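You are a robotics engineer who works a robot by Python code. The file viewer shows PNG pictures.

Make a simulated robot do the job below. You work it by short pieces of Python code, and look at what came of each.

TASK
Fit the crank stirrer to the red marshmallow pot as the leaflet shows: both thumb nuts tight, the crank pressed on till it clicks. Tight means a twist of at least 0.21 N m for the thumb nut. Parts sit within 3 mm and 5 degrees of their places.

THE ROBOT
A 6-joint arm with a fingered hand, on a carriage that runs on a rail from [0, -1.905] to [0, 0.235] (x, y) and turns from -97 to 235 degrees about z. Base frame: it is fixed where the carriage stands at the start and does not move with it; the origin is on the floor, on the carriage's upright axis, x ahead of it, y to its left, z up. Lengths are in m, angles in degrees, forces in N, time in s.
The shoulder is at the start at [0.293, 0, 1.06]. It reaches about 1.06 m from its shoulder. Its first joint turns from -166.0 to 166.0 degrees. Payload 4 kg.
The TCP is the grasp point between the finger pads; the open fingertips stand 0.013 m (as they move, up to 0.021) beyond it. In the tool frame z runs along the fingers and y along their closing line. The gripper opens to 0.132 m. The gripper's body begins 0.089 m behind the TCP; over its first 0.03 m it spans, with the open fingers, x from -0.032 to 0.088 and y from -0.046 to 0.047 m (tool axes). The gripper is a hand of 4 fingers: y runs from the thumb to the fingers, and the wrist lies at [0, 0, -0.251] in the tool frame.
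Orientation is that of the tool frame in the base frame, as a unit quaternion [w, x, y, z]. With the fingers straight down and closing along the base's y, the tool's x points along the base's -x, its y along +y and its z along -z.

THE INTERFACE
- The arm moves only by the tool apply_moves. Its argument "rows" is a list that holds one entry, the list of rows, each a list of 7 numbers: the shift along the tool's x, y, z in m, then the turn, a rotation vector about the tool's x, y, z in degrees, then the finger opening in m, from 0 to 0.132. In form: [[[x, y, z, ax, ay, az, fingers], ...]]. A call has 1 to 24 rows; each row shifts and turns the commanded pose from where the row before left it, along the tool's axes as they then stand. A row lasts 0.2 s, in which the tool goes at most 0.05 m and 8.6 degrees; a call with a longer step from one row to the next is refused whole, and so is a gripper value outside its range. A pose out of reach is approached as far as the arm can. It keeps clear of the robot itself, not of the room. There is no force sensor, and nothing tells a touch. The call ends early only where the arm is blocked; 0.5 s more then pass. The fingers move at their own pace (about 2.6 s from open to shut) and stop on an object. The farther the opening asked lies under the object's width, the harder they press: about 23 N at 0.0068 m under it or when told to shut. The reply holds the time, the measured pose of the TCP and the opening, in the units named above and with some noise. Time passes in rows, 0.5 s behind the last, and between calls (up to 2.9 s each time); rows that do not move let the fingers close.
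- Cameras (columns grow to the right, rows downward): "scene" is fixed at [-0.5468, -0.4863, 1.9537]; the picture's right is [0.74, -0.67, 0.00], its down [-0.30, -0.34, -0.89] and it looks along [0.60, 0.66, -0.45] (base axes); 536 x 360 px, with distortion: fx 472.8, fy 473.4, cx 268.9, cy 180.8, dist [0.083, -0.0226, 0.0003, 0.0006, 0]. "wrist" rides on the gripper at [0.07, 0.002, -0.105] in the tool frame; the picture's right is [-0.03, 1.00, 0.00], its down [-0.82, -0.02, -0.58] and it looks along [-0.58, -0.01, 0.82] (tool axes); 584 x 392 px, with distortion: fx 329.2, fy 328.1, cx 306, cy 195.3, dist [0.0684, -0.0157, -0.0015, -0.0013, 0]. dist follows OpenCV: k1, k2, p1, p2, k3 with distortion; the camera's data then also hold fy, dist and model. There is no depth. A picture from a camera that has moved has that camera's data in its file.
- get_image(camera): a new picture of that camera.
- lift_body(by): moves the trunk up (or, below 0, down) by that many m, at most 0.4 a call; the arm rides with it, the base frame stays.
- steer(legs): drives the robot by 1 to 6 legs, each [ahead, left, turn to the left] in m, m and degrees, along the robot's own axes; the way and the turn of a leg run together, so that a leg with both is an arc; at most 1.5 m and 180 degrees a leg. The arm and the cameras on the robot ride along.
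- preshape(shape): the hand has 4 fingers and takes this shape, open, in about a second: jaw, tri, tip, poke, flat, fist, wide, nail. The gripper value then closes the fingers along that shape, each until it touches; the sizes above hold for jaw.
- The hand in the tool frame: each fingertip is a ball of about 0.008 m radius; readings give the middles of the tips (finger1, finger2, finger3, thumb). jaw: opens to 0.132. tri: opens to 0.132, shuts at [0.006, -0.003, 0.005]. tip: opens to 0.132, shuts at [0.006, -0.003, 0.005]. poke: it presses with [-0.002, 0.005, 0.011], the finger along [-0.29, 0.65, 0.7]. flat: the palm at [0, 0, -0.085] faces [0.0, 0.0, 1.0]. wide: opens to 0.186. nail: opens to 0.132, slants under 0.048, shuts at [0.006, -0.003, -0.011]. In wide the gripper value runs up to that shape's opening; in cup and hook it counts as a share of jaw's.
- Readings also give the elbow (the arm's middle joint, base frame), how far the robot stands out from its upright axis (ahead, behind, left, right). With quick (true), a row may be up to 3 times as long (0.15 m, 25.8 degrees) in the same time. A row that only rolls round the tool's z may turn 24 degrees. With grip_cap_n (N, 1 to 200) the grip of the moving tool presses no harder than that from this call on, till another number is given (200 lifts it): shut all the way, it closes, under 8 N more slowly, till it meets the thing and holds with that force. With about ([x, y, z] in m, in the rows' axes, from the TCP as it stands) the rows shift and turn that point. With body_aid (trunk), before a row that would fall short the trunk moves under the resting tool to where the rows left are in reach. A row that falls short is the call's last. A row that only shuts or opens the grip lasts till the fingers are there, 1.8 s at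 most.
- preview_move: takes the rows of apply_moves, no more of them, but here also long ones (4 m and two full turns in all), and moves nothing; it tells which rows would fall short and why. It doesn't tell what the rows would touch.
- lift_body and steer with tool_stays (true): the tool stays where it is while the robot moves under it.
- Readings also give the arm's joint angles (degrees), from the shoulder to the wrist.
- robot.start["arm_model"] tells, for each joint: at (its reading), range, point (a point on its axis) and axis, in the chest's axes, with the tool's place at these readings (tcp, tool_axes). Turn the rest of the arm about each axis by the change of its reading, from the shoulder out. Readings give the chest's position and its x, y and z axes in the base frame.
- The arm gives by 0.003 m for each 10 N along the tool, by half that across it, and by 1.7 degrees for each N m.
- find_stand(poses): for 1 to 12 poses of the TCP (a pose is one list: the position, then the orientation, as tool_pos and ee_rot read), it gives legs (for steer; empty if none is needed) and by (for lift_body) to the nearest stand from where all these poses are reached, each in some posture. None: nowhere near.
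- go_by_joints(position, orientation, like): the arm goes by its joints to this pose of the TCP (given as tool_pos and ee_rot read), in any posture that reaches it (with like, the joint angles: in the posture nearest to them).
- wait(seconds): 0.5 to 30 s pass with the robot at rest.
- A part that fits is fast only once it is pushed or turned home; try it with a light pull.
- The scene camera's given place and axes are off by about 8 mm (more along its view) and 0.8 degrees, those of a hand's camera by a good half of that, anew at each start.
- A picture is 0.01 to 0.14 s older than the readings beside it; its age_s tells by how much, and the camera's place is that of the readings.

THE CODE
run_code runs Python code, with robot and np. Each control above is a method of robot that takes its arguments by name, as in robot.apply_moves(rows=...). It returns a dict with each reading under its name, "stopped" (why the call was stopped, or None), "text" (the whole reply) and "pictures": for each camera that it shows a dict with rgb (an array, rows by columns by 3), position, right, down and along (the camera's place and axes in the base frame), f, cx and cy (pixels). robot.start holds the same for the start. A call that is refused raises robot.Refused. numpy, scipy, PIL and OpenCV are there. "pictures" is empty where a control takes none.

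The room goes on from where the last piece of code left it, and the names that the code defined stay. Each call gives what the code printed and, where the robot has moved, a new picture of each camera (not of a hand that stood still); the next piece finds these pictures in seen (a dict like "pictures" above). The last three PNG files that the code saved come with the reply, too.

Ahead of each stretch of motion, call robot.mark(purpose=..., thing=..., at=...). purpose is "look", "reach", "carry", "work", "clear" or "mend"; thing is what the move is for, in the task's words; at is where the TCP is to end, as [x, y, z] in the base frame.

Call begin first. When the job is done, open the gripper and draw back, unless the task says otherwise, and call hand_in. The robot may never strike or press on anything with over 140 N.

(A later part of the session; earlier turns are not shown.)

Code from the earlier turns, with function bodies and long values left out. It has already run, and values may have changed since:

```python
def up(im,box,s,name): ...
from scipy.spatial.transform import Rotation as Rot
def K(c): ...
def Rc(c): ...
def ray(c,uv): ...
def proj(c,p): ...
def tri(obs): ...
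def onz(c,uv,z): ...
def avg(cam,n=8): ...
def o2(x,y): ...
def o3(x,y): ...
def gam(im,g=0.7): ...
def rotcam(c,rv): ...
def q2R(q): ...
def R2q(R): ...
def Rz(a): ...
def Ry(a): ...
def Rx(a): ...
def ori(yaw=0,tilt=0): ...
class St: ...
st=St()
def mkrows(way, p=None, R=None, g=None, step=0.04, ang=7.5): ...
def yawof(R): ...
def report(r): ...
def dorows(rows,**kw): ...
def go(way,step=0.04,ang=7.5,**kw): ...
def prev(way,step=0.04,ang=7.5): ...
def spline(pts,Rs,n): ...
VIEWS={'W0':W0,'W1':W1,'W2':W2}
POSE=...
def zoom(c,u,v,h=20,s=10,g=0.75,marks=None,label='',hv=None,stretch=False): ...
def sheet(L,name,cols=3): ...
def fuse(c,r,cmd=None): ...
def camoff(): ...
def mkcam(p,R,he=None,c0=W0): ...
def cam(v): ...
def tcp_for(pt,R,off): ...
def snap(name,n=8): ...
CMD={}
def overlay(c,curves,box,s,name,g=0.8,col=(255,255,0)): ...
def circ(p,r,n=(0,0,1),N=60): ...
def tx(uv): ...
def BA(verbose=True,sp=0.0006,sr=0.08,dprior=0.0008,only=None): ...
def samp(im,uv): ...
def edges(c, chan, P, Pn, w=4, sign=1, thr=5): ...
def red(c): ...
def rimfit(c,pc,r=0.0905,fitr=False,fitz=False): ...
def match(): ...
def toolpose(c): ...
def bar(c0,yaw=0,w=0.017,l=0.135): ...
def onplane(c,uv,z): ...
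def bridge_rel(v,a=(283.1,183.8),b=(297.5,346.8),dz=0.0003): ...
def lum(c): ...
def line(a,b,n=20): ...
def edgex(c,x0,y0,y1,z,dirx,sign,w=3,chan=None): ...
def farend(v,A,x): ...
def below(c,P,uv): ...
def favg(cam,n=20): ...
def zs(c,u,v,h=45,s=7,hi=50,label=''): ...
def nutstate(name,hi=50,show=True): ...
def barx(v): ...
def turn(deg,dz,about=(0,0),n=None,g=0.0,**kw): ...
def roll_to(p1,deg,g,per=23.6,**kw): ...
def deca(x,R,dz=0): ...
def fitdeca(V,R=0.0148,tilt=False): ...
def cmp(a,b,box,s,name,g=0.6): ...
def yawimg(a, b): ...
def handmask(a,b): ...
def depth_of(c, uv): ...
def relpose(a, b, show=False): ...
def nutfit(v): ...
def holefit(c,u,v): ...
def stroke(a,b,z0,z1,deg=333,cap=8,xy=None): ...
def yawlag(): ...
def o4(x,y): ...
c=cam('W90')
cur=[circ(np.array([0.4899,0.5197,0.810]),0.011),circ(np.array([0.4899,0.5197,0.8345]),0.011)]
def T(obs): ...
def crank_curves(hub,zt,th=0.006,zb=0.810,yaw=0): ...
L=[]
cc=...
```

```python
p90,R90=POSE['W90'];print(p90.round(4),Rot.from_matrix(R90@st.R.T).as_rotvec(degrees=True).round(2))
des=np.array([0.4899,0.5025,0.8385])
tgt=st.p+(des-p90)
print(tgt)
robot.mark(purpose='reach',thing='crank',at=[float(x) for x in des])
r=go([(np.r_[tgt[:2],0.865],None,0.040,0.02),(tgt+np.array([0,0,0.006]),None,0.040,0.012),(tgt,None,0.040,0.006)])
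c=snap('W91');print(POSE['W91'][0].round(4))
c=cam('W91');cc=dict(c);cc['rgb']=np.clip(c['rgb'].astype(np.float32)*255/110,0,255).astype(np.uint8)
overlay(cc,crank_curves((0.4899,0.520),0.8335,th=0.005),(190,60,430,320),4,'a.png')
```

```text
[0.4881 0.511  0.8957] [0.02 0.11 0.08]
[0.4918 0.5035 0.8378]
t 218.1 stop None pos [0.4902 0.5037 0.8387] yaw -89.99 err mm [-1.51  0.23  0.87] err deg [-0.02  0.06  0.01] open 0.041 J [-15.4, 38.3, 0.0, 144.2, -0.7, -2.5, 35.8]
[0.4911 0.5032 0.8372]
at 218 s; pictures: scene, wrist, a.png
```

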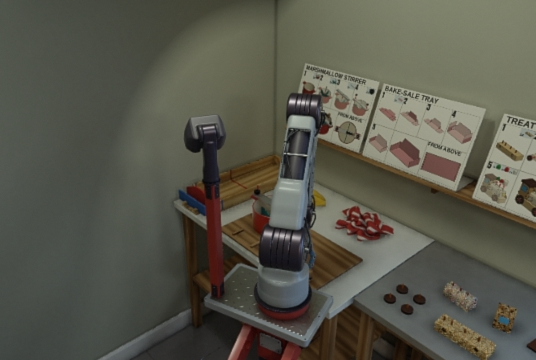

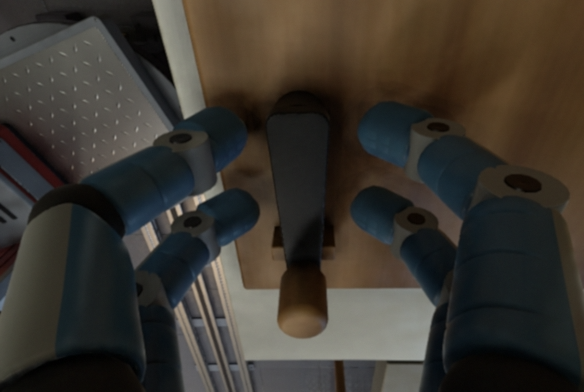

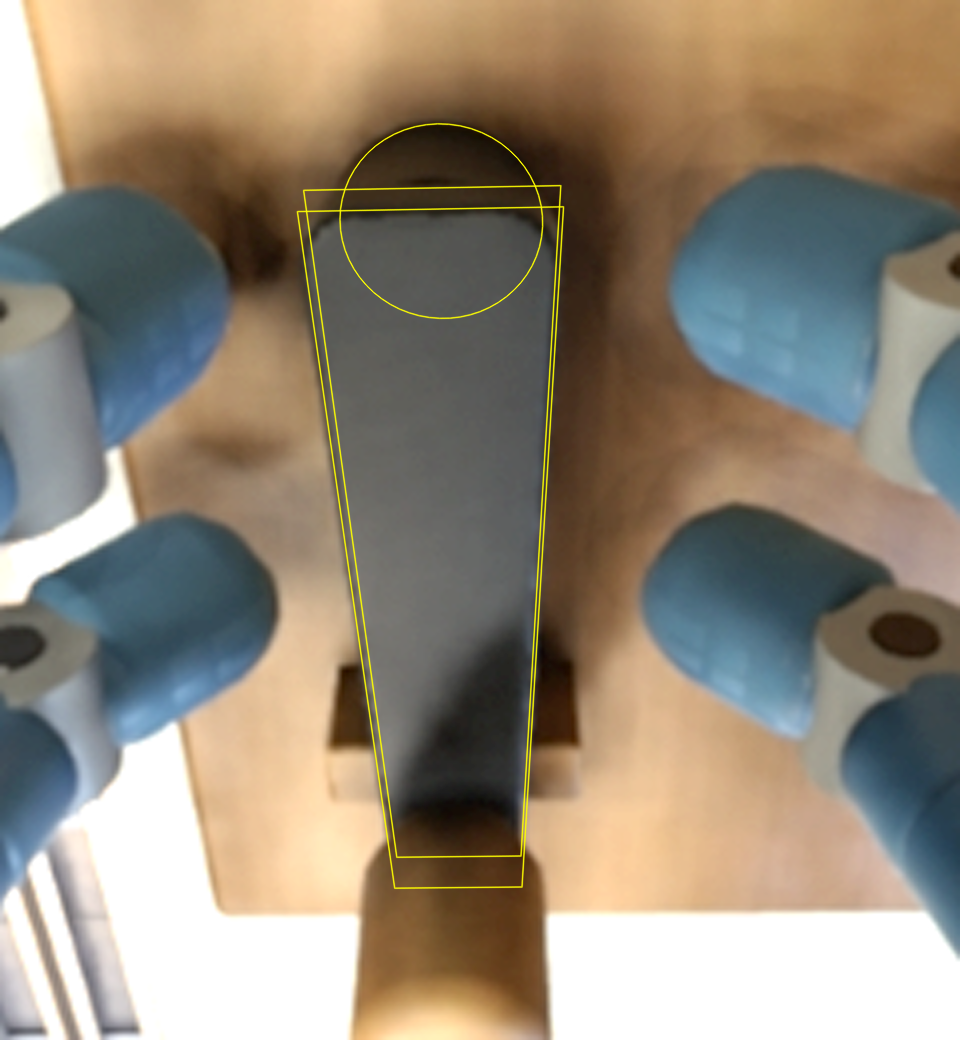

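```python
c=cam('W91')
print(T([('W90',(307.3,83.3)),('W91',(298.2,113.4)),]))
ct=mkcam(np.zeros(3),np.eye(3))
print({k:np.round(v,4) for k,v in st.r.items() if 'finger' in k or 'thumb' in k or 'tip' in k})
print(st.r['text'])
for z in (0.003,0.004,0.005):
    print(z,[onplane(ct,uv,z).round(4) for uv in [(298.2,113.4),(267.5,126),(329,124)]])
```

```text
(array([0.4901, 0.5308, 0.8343]), [array([0.4, 0.1]), array([-0.5, -0.2])])
{'fingertips': array([[ 0.0187,  0.0274,  0.0052],
       [-0.0184,  0.0281,  0.0045],
       [-0.0182, -0.0265,  0.0051],
       [ 0.0176, -0.0282,  0.0047]])}
t: 218.1
tool_pos: [0.4915, 0.5029, 0.8364]
ee_rot: [-0.001, 0.706, 0.708, 0.0]
opening: 0.041
shape: jaw
fingertips: [[0.0187, 0.0274, 0.0052], [-0.0184, 0.0281, 0.0045], [-0.0182, -0.0265, 0.0051], [0.0176, -0.0282, 0.0047]]
joint angles: [-15.4, 38.3, 0.0, 144.2, -0.7, -2.5, 35.8]
elbow: [0.4744, 0.4934, 1.4683]
joints allow a turn about the tool's z of: [150.0, -220.0]
trunk travel left (down, up): [-0.475, 0.153]
robot x, y, heading: [-0.0005, 0.2354, 20.1]
stands out: [0.628, 0.927, 0.301, 2.277]
chest position: [0.2314, 0.3214, 1.1591]
chest axes: [[0.9409, 0.3386, 0.0], [-0.3386, 0.9409, 0.0], [0.0, 0.0, 1.0]]
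0.003 [array([ 0.0275, -0.0007,  0.003 ]), array([ 0.0231, -0.0118,  0.003 ]), array([0.0234, 0.0099, 0.003 ])]
0.004 [array([ 0.0271, -0.0008,  0.004 ]), array([ 0.0227, -0.0119,  0.004 ]), array([0.023, 0.01 , 0.004])]
0.005 [array([ 0.0267, -0.0008,  0.005 ]), array([ 0.0223, -0.012 ,  0.005 ]), array([0.0226, 0.01  , 0.005 ])]
at 218 s; pictures: none, as the robot has not moved
```

```python
r=dorows([[0,-0.0012,0.0,0,0,0,0.027],[0,0,0,0,0,0,0.0],[0,0,0,0,0,0,0.0],[0,0,0,0,0,0,0.0]],grip_cap_n=200)
print(np.round(r['fingertips'],4))
c=snap('W92');print(POSE['W92'][0].round(4))
c=cam('W92');cc=dict(c);cc['rgb']=np.clip(c['rgb'].astype(np.float32)*255/110,0,255).astype(np.uint8)
overlay(cc,crank_curves((0.4899,0.520),0.834,th=0.005),(190,60,430,350),4,'a.png')
```

```text
t 220.0 stop None pos [0.4893 0.5034 0.8383] yaw -89.95 err mm [-1.21 -0.1   0.42] err deg [0.03 0.04 0.05] open 0.0182 J [-15.5, 38.3, 0.0, 144.4, -1.0, -2.7, 36.2]
[[ 0.018   0.0167  0.0052]
 [-0.0179  0.0145  0.0039]
 [-0.0179 -0.015   0.004 ]
 [ 0.0184 -0.0158  0.0046]]
[0.4902 0.5035 0.838 ]
at 220 s; pictures: scene, wrist, a.png
```

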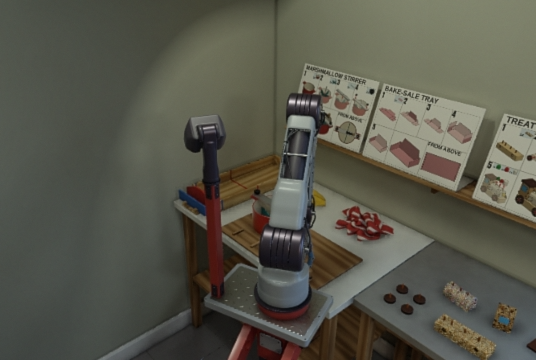

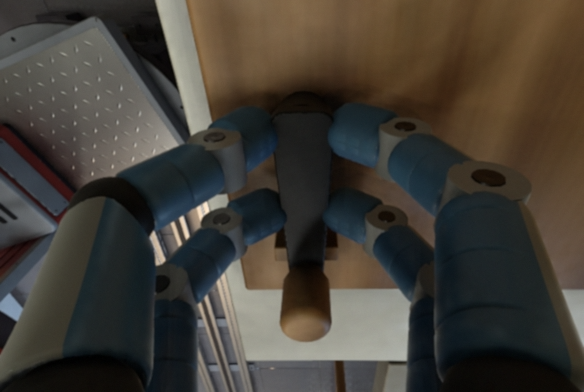

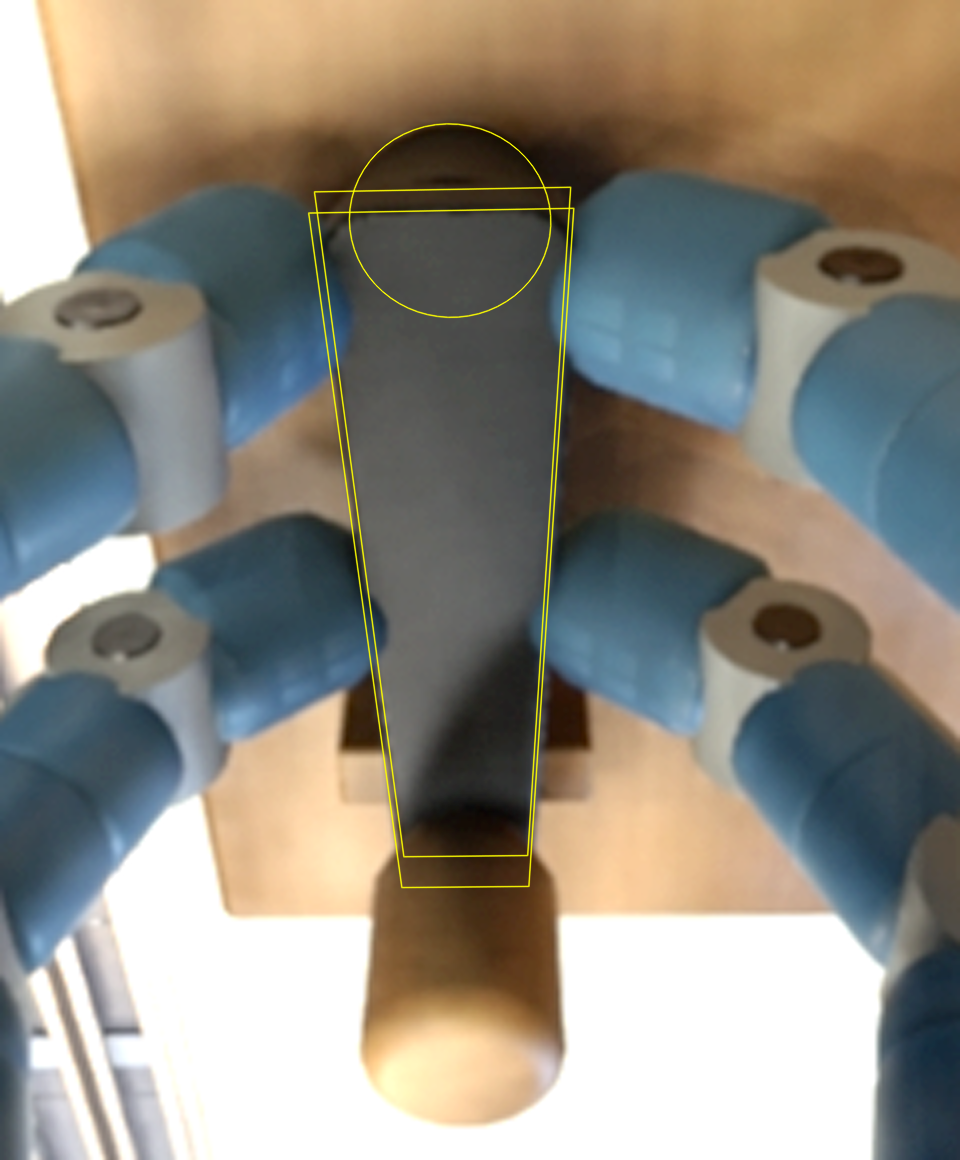

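```python
robot.mark(purpose='carry',thing='crank',at=[0.645,0.797,0.972])
p=st.p.copy()
r=go([(p+[0,0,0.006],None,0.0,0.006),(p+[0,0,0.018],None,0.0,0.012),(p+[0.003,0.006,0.04],None,0.0,0.03)])
print(np.round(r['fingertips'],4))
c=snap('W93');print(POSE['W93'][0].round(4))
L=[]
for k in ('W92','W93'):
    L.append(zs(cam(k),303,215,h=135,s=3,hi=110,label=k))
sheet(L,'a.png',2)
```

```text
t 221.2 stop None pos [0.4921 0.5093 0.8786] yaw -89.97 err mm [-1.41 -0.18  0.74] err deg [-0.07  0.08  0.03] open 0.0179 J [-15.9, 31.1, 0.0, 144.5, 0.7, 4.4, 34.9]
[[ 0.018   0.0167  0.0052]
 [-0.0179  0.0145  0.0039]
 [-0.0179 -0.015   0.004 ]
 [ 0.0184 -0.0158  0.0046]]
[0.4936 0.5091 0.8782]
at 221 s; pictures: scene, wrist, a.png
```

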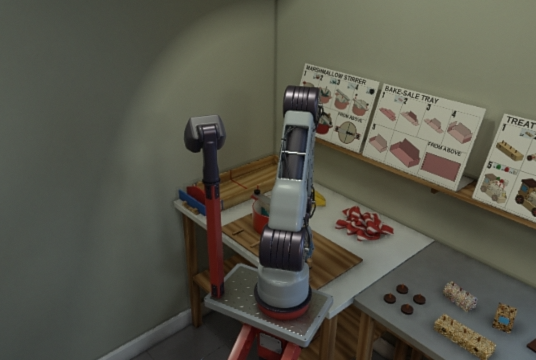

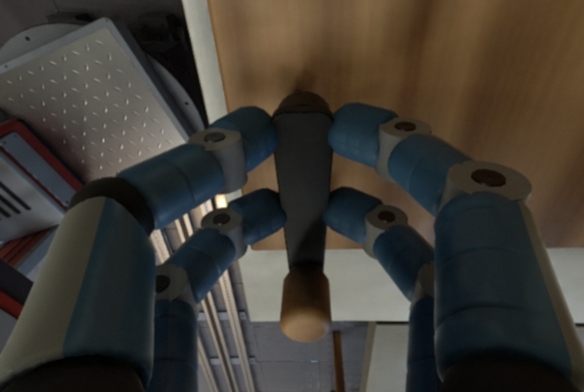

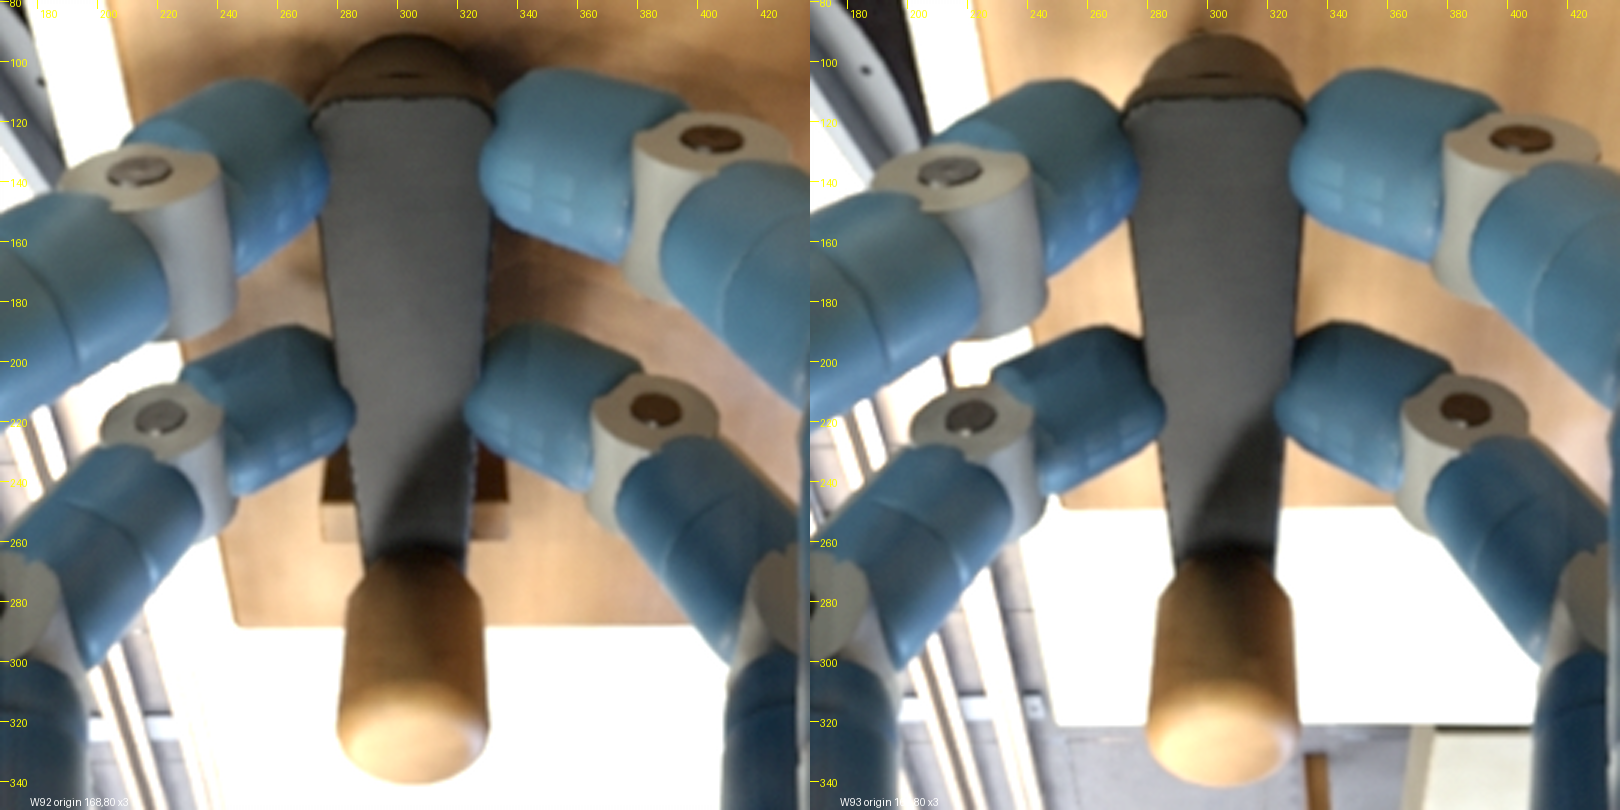

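```python
pts=[st.p,[0.512,0.548,0.955],[0.56,0.64,1.025],[0.615,0.745,1.052],[0.646,0.797,1.045]]
sp=spline(pts,[st.R]*5,11)
way=[(p,None,0.0,0.05) for p,R in sp]
rows=mkrows(way)[0];print(len(rows),[round(np.linalg.norm(x[:3]),3) for x in rows]);print(np.round([w[0] for w in way],3))
pv=robot.preview_move(rows=[rows]);print(pv['text'][:400])
```

```text
11 [np.float64(0.037), np.float64(0.036), np.float64(0.035), np.float64(0.036), np.float64(0.037), np.float64(0.037), np.float64(0.037), np.float64(0.036), np.float64(0.036), np.float64(0.036), np.float64(0.036)]
[[0.5   0.523 0.911]
 [0.508 0.54  0.942]
 [0.518 0.56  0.969]
 [0.531 0.584 0.992]
 [0.546 0.612 1.011]
 [0.561 0.642 1.026]
 [0.577 0.673 1.039]
 [0.593 0.704 1.048]
 [0.61  0.735 1.052]
 [0.627 0.766 1.05 ]
 [0.646 0.797 1.045]]
every row is in reach
fingertips at the last pose, as now bent (base frame): [[0.663, 0.814, 1.04], [0.661, 0.778, 1.041], [0.631, 0.778, 1.041], [0.63, 0.814, 1.04]]
at 221 s; pictures: scene, wrist
```

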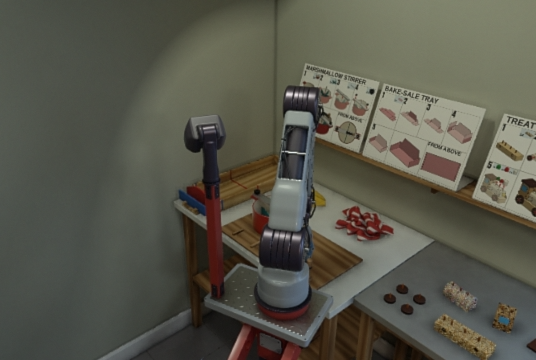

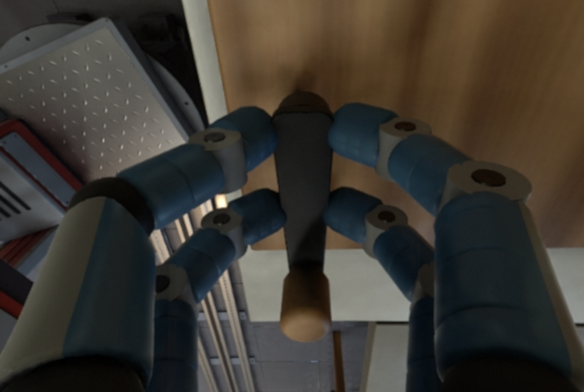

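```python
r=dorows(rows)
c=snap('W94');print(POSE['W94'][0].round(4),Rot.from_matrix(POSE['W94'][1]@st.R.T).as_rotvec(degrees=True).round(2))
c=cam('W94')
S=np.array([0.645,0.8135])
cur=[circ(np.r_[S,0.958],0.005),circ(np.r_[S,0.942],0.006),circ(np.r_[S,0.9215],0.0065),circ(np.r_[S,0.9113],0.0905)]
cc=dict(c);cc['rgb']=np.clip(c['rgb'].astype(np.float32)*255/130,0,255).astype(np.uint8)
overlay(cc,cur,(255,30,350,130),9,'a.png')
overlay(c,cur,(100,0,500,300),3,'b.png')
```

```text
t 223.8 stop None pos [0.6442 0.7958 1.0473] yaw -89.88 err mm [-1.83 -1.15  2.34] err deg [-0.11  0.18  0.12] open 0.018 J [-29.2, 38.1, 0.0, 84.8, 0.1, 57.3, 48.8]
[0.6451 0.7955 1.0459] [-0.05  0.17  0.14]
at 224 s; pictures: scene, wrist, a.png, b.png
```

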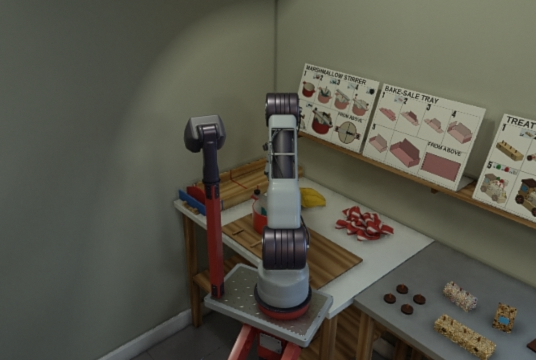

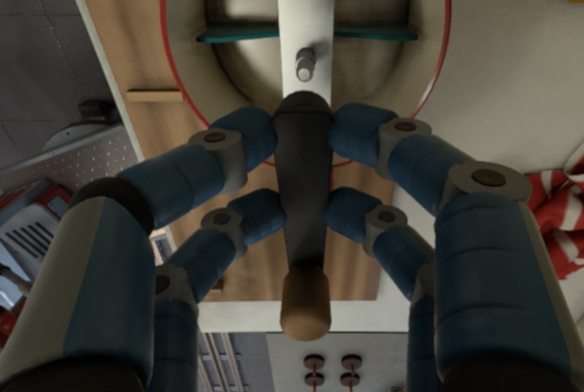

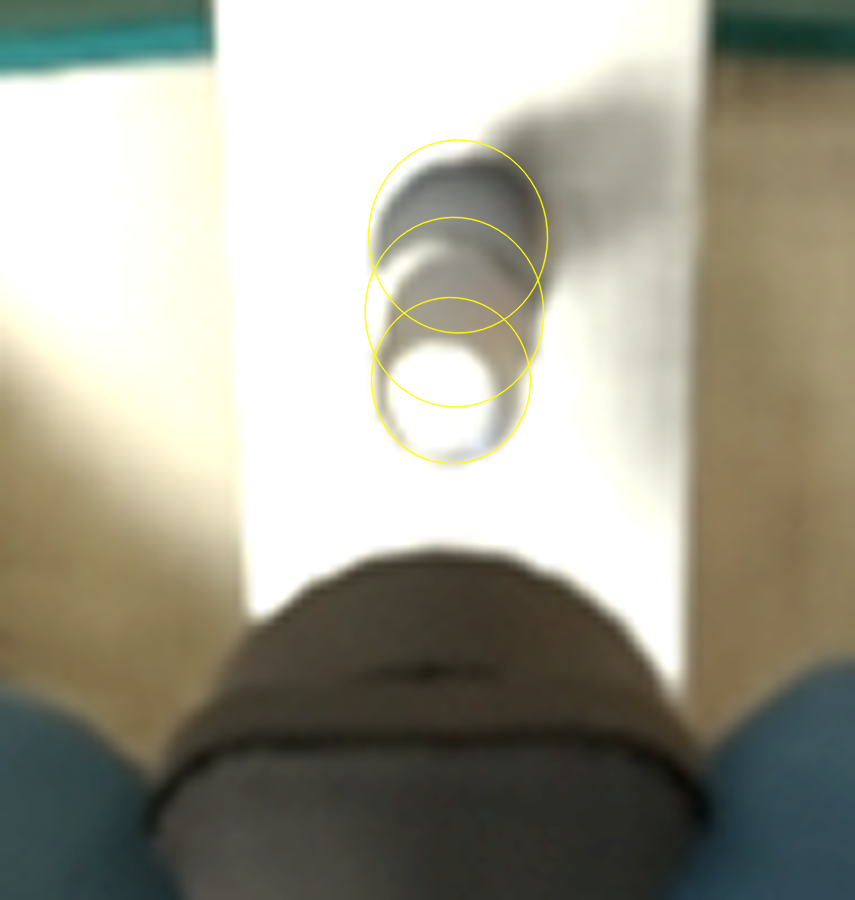

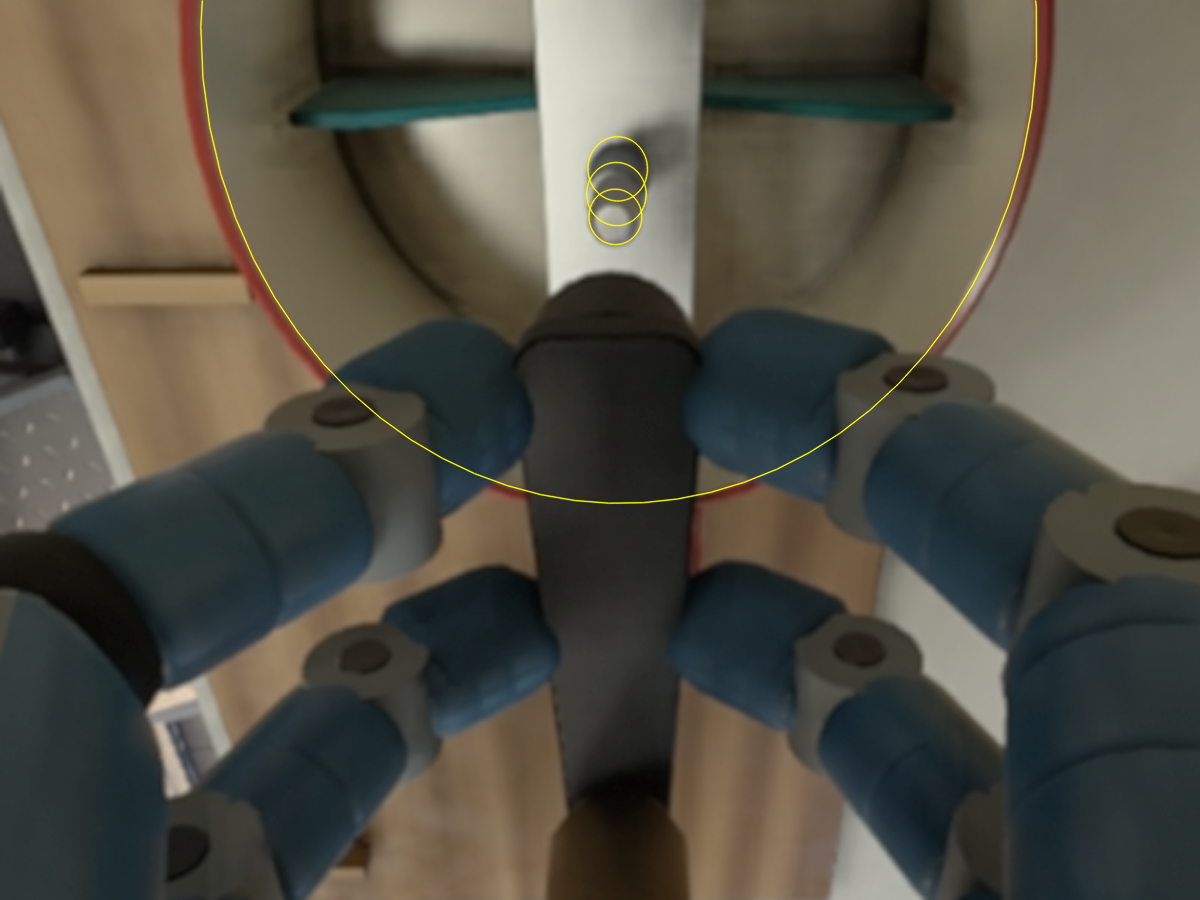

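```python
c=cam('W94');ct=mkcam(np.zeros(3),np.eye(3))
import scipy.ndimage as ndi
from scipy.optimize import least_squares
def rimpts(img,cu,cv,angs,r0,r1):
    g=img.astype(np.float32).mean(2);out=[]
    for a in np.radians(angs):
        t=np.arange(r0,r1,0.1);u=cu+t*np.sin(a);v=cv-t*np.cos(a)
        s=ndi.map_coordinates(g,[v,u],order=3);d=np.gradient(ndi.gaussian_filter1d(s,4))
        i=np.argmax(d);out.append((u[i],v[i]))
    return np.array(out)
hp=rimpts(c['rgb'],303,117,np.arange(-50,60,5),19,32)
for z in (0.027,0.028,0.029):
    P=np.array([onplane(ct,uv,z) for uv in hp])
    f=least_squares(lambda x:np.hypot(P[:,0]-x[0],P[:,1]-x[1])-x[2],[0.017,0,0.011])
    f2=least_squares(lambda x:np.hypot(P[:,0]-x[0],P[:,1]-x[1])-0.011,[0.017,0])
    print(z,f.x.round(4),np.std(f.fun).round(5),f2.x.round(4))
L=[zs(c,304,68,h=24,s=16,hi=200),zs(c,304,100,h=40,s=10,hi=120)]
sheet(L,'a.png',2)
p,R=POSE['W94']
for uv,z in [((303.5,73.5),0.958)]:
    q=onz(c,uv,z);print(q.round(4),(R.T@(q-p)).round(4))
print(rimfit(c,[0.645,0.8143,0.9113],fitz=True))
```

```text
0.027 [0.0161 0.0004 0.0116] 5e-05 [0.0167 0.0005]
0.028 [0.0157 0.0004 0.0117] 5e-05 [0.0164 0.0005]
0.029 [0.0153 0.0004 0.0118] 5e-05 [0.0161 0.0004]
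[0.6443 0.8127 0.958 ] [ 0.0173 -0.0004  0.0879]
(array([0.6446, 0.8137, 0.9119, 0.0905]), 57, np.float64(0.07814526156815321))
at 224 s; pictures: a.png
```

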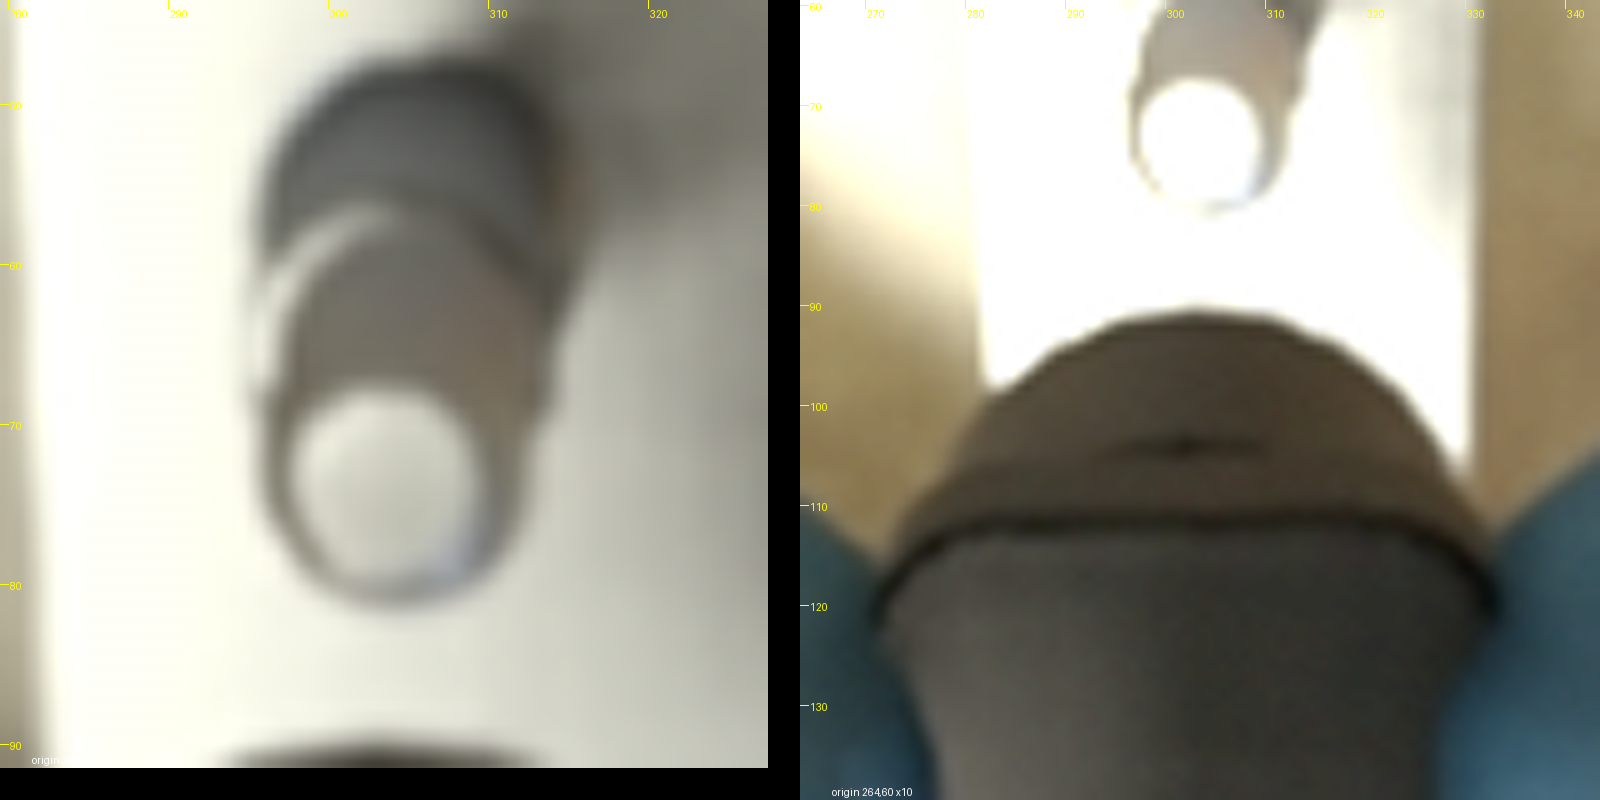

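```python
HUB=np.array([0.0162,0.0004,0.028])
def hubstate(name):
    c=cam(name);p,R=POSE[name]
    f=rimfit(c,[0.6446,0.8137,0.9116],fitz=True)
    h=p+R@HUB
    pot=f[0][:3]
    print(name,'tcp',p.round(4),'pot',f[0].round(4),f[1],round(float(f[2]),2),'hub-pot mm',((h-pot)*1000).round(1),'tilt',Rot.from_matrix(R@st.R.T).as_rotvec(degrees=True).round(2))
    return h,pot
hubstate('W94')
r=go([(st.p+[-0.0006,0.0008,-0.035],None,0.0,0.018)])
snap('W95');h,pot=hubstate('W95')
c=cam('W95')
S=pot[:2]+np.array([0,-0.0007])
cur=[circ(np.r_[S,0.958],0.005),circ(np.r_[S,0.942],0.006),circ(np.r_[S,0.9215],0.006),circ(h,0.011)]
cc=dict(c);cc['rgb']=np.clip(c['rgb'].astype(np.float32)*255/200,0,255).astype(np.uint8)
sheet([overlay(cc,cur,(270,45,340,120),10,None),overlay(cc,[],(270,45,340,120),10,None)],'a.png',2)
```

```text
W94 tcp [0.6451 0.7955 1.0459] pot [0.6446 0.8136 0.9118 0.0905] 57 0.08 hub-pot mm [  0.8  -2.  106.1] tilt [-0.05  0.17  0.14]
t 224.6 stop None pos [0.645  0.7963 1.0112] yaw -89.96 err mm [-0.36 -1.51  1.21] err deg [-0.09  0.14  0.04] open 0.0183 J [-29.2, 40.5, 0.0, 86.3, 0.1, 53.3, 48.8]
W95 tcp [0.6458 0.7967 1.0105] pot [0.6454 0.8138 0.9106 0.0905] 71 0.08 hub-pot mm [ 0.8 -0.9 71.8] tilt [-0.    0.11  0.1 ]
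at 225 s; pictures: scene, wrist, a.png
```

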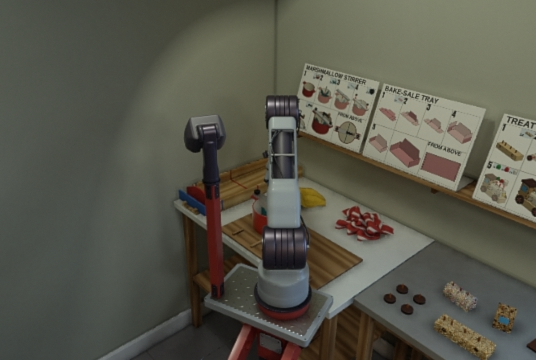

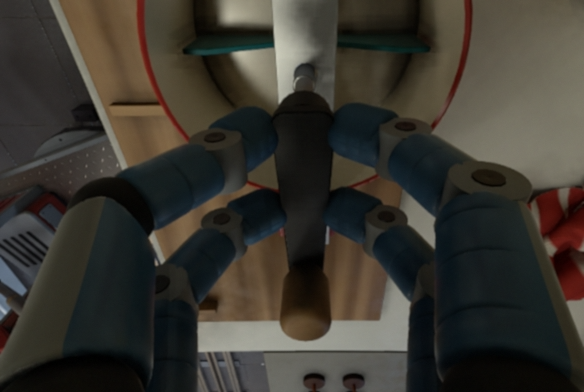

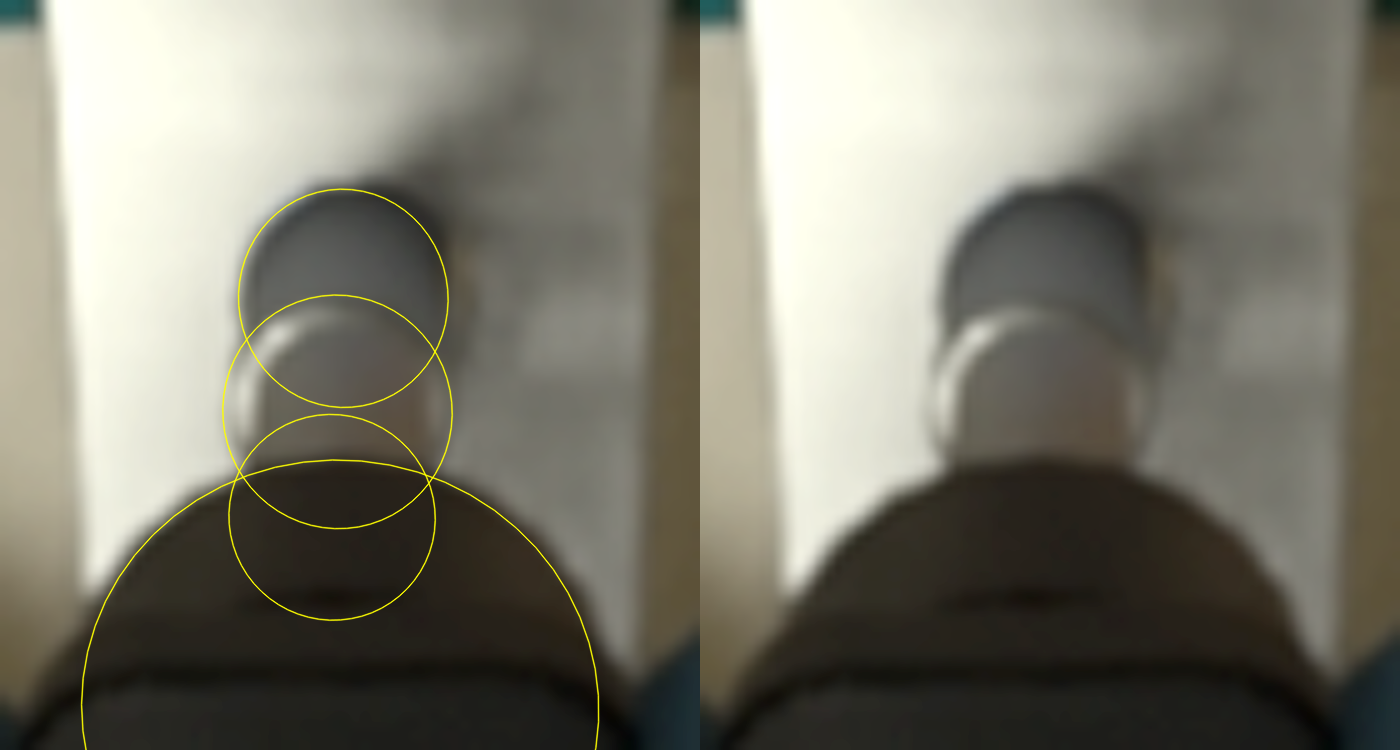

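```python
r=go([(st.p+[-0.0005,0.0,-0.021],None,0.0,0.011)])
snap('W96');h,pot=hubstate('W96')
def showhub(k,h,pot,hi=160):
    c=cam(k)
    S=pot[:2]+np.array([0.00015,-0.0007]);dz=pot[2]-0.9113
    cur=[circ(np.r_[S,0.942+dz],0.006),circ(np.r_[S,0.9215+dz],0.006),circ(h,0.011)]
    cc=dict(c);cc['rgb']=np.clip(c['rgb'].astype(np.float32)*255/hi,0,255).astype(np.uint8)
    sheet([overlay(cc,cur,(260,55,350,130),9,None),overlay(cc,[],(260,55,350,130),9,None)],'a.png',2)
showhub('W96',h,pot)
```

```text
t 225.5 stop None pos [0.6434 0.7961 0.989 ] yaw -89.98 err mm [-1.53 -1.67 -0.01] err deg [-0.07  0.17  0.02] open 0.0183 J [-29.3, 42.0, 0.0, 87.2, 0.1, 50.9, 48.9]
W96 tcp [0.6441 0.797  0.9885] pot [0.6445 0.814  0.9103 0.0905] 71 0.07 hub-pot mm [-0.1 -0.8 50.2] tilt [0.01 0.13 0.09]
at 225 s; pictures: scene, wrist, a.png
```

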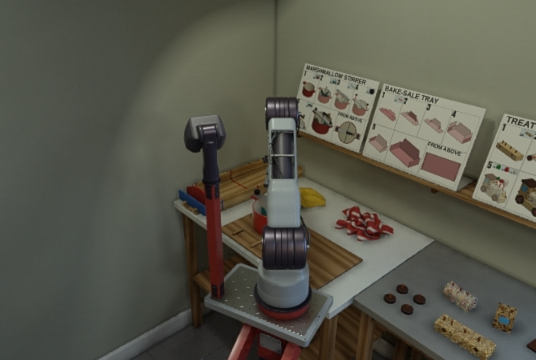

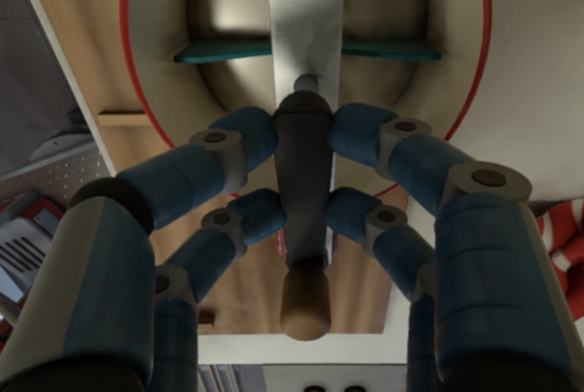

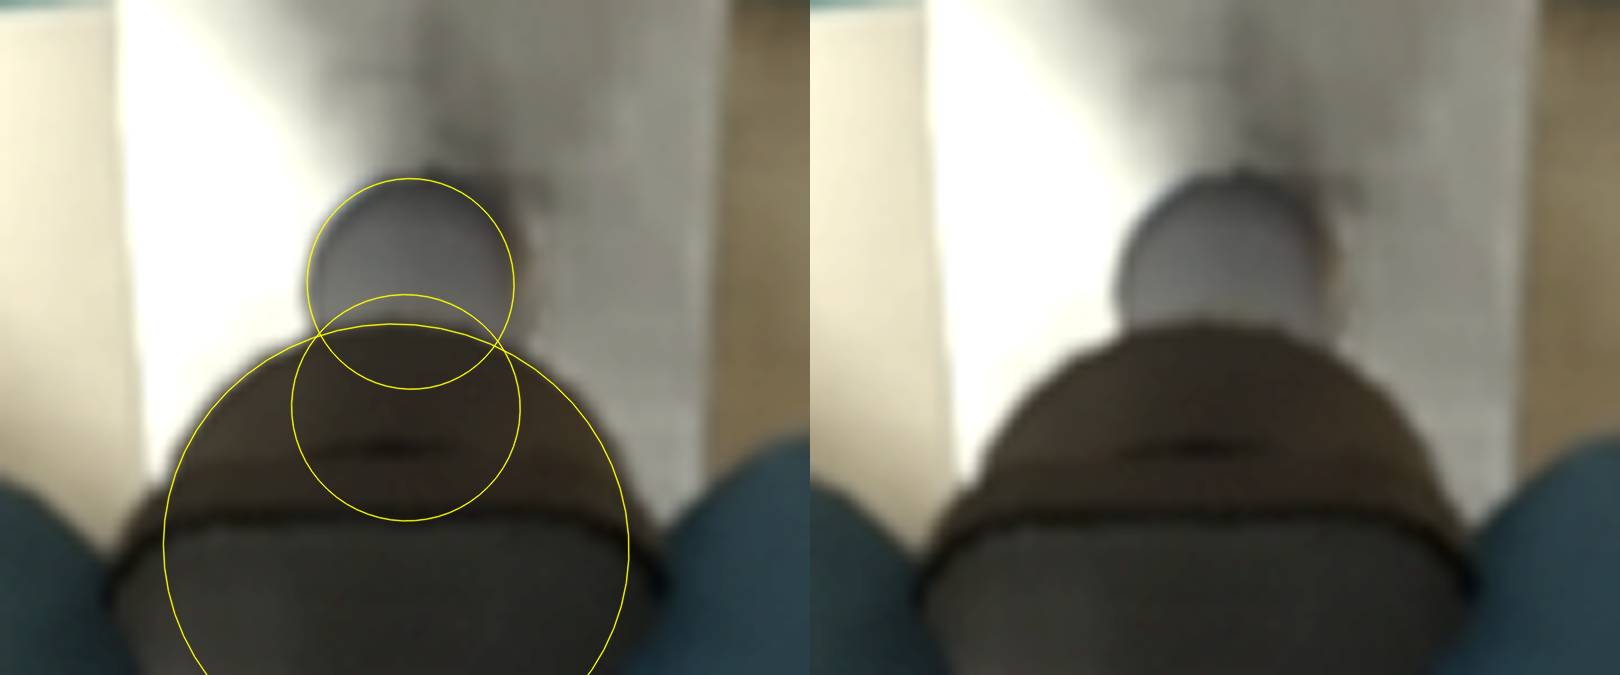

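```python
robot.mark(purpose='work',thing='crank',at=[0.6441,0.797,0.970])
def lag(k,h,pot): print('   cmd z',round(CMD[k][0][2],4),'lag mm',round(((h-pot)[2]+0.9388-CMD[k][0][2])*1000,1))
r=go([(st.p+[0.0001,0.0,-0.008],None,0.0,0.002)])
snap('W97');h,pot=hubstate('W97');lag('W97',h,pot);print(np.round(r['fingertips'],4))
sheet([zs(cam(k),303,120,h=60,s=7,hi=110,label=k) for k in ('W96','W97')],'a.png',2)
```

```text
t 226.7 stop None pos [0.6431 0.7972 0.9821] yaw -89.96 err mm [-1.88 -0.56  1.15] err deg [-0.12  0.15  0.04] open 0.0183 J [-29.3, 42.6, 0.0, 87.4, 0.1, 50.1, 48.9]
W97 tcp [0.6448 0.797  0.982 ] pot [0.6448 0.8136 0.9116 0.0905] 65 0.08 hub-pot mm [ 0.3 -0.4 42.3] tilt [-0.02  0.11  0.1 ]
   cmd z 0.981 lag mm 0.1
[[ 0.018   0.0167  0.0052]
 [-0.0179  0.0145  0.0039]
 [-0.0179 -0.015   0.004 ]
 [ 0.0177 -0.0158  0.0041]]
at 227 s; pictures: scene, wrist, a.png
```

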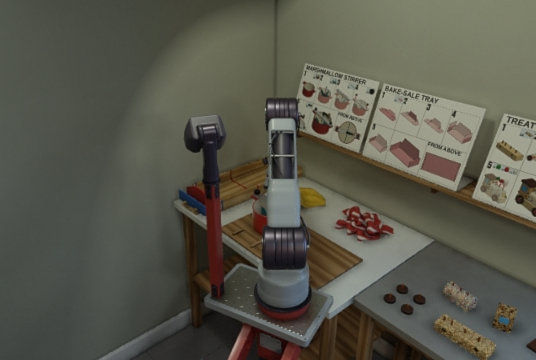

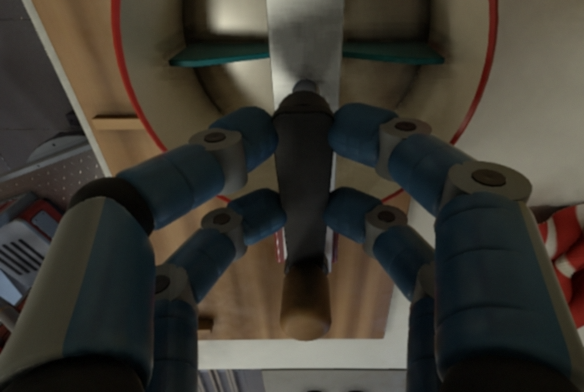

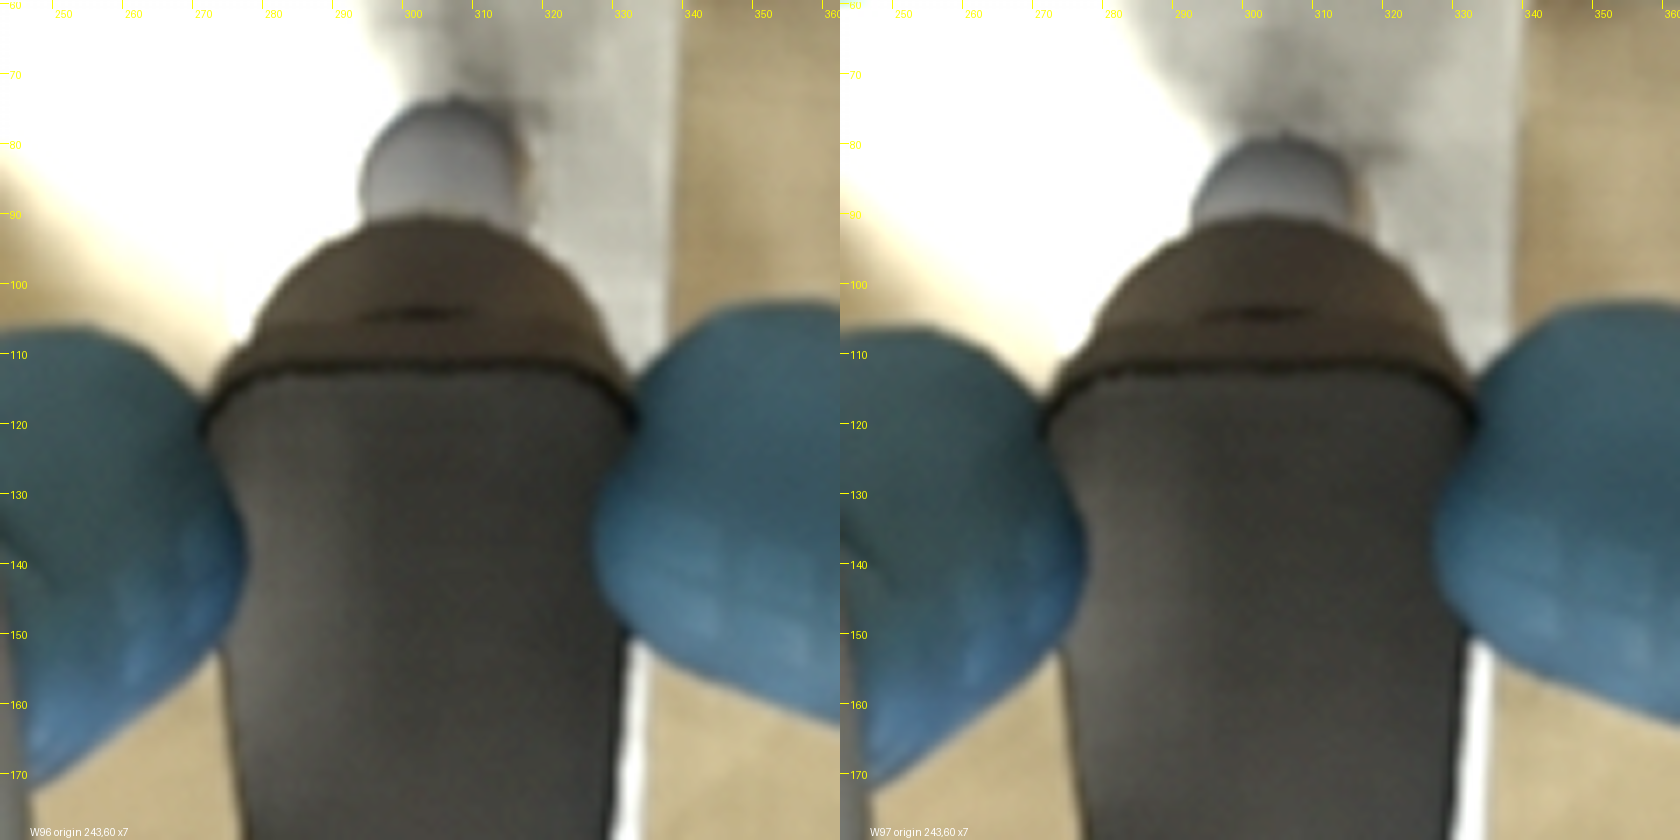

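```python
def inhand(k):
    g=VIEWS[k]['rgb'].astype(np.float32).mean(2)
    # dark line of the plate's end
    s=g[104:122,294:312].mean(1);i=np.argmin(s[3:])+3;a,b,c_=s[i-1:i+2];v1=104+i+0.5*(a-c_)/(a-2*b+c_)
    # far edge of the knob (colour edge)
    im=VIEWS[k]['rgb'].astype(np.float32)
    s=(im[330:352,301:309,0]-im[330:352,301:309,2]).mean(1);d=np.gradient(s);i=np.argmin(d[1:-1])+1;a,b,c_=d[i-1:i+2];v2=330+i+0.5*(a-c_)/(a-2*b+c_)
    return round(float(v1),2),round(float(v2),2)
print([inhand(k) for k in ('W93','W94','W95','W96','W97')])
n=98
def stepdown(dz,per=0.002):
    global n
    r=go([(st.p+[0,0,-dz],None,0.0,per)])
    k='W%d'%n;n+=1
    snap(k);h,pot=hubstate(k);lag(k,h,pot);print('   inhand',inhand(k),np.round(r['fingertips'],4)[:,1:].ravel())
    return (h-pot)[2]+0.9388-CMD[k][0][2]
l=stepdown(0.006)
if l<0.002: l=stepdown(0.004)
sheet([zs(cam('W%d'%k),303,120,h=60,s=5,hi=110,label=str(k)) for k in range(97,n)],'a.png',3)
```

```text
[(111.51, 341.63), (111.75, 340.56), (111.85, 340.03), (111.7, 339.99), (111.77, 340.02)]
t 227.7 stop None pos [0.6458 0.7966 0.9765] yaw -89.93 err mm [ 0.76 -1.24  1.47] err deg [-0.05  0.15  0.07] open 0.0183 J [-29.2, 43.1, 0.0, 87.5, 0.1, 49.5, 48.8]
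W98 tcp [0.6455 0.7967 0.9755] pot [0.6449 0.814  0.9105 0.0905] 64 0.09 hub-pot mm [ 0.8 -1.  37. ] tilt [0.02 0.12 0.12]
   cmd z 0.975 lag mm 0.8
   inhand (111.68, 342.06) [ 0.0167  0.0052  0.0145  0.0039 -0.015   0.004  -0.0158  0.0041]
t 228.4 stop None pos [0.6445 0.7977 0.9721] yaw -90.01 err mm [-0.49 -0.08  1.09] err deg [-0.07  0.07 -0.01] open 0.0183 J [-29.3, 43.3, 0.0, 87.7, 0.1, 49.0, 48.9]
W99 tcp [0.6451 0.7976 0.9721] pot [0.6447 0.8147 0.9112 0.0905] 61 0.08 hub-pot mm [ 0.8 -1.  32.9] tilt [0.01 0.08 0.08]
   cmd z 0.971 lag mm 0.7
   inhand (111.84, 344.35) [ 0.0167  0.0052  0.0145  0.0039 -0.015   0.004  -0.0158  0.0041]
at 228 s; pictures: scene, wrist, a.png
```

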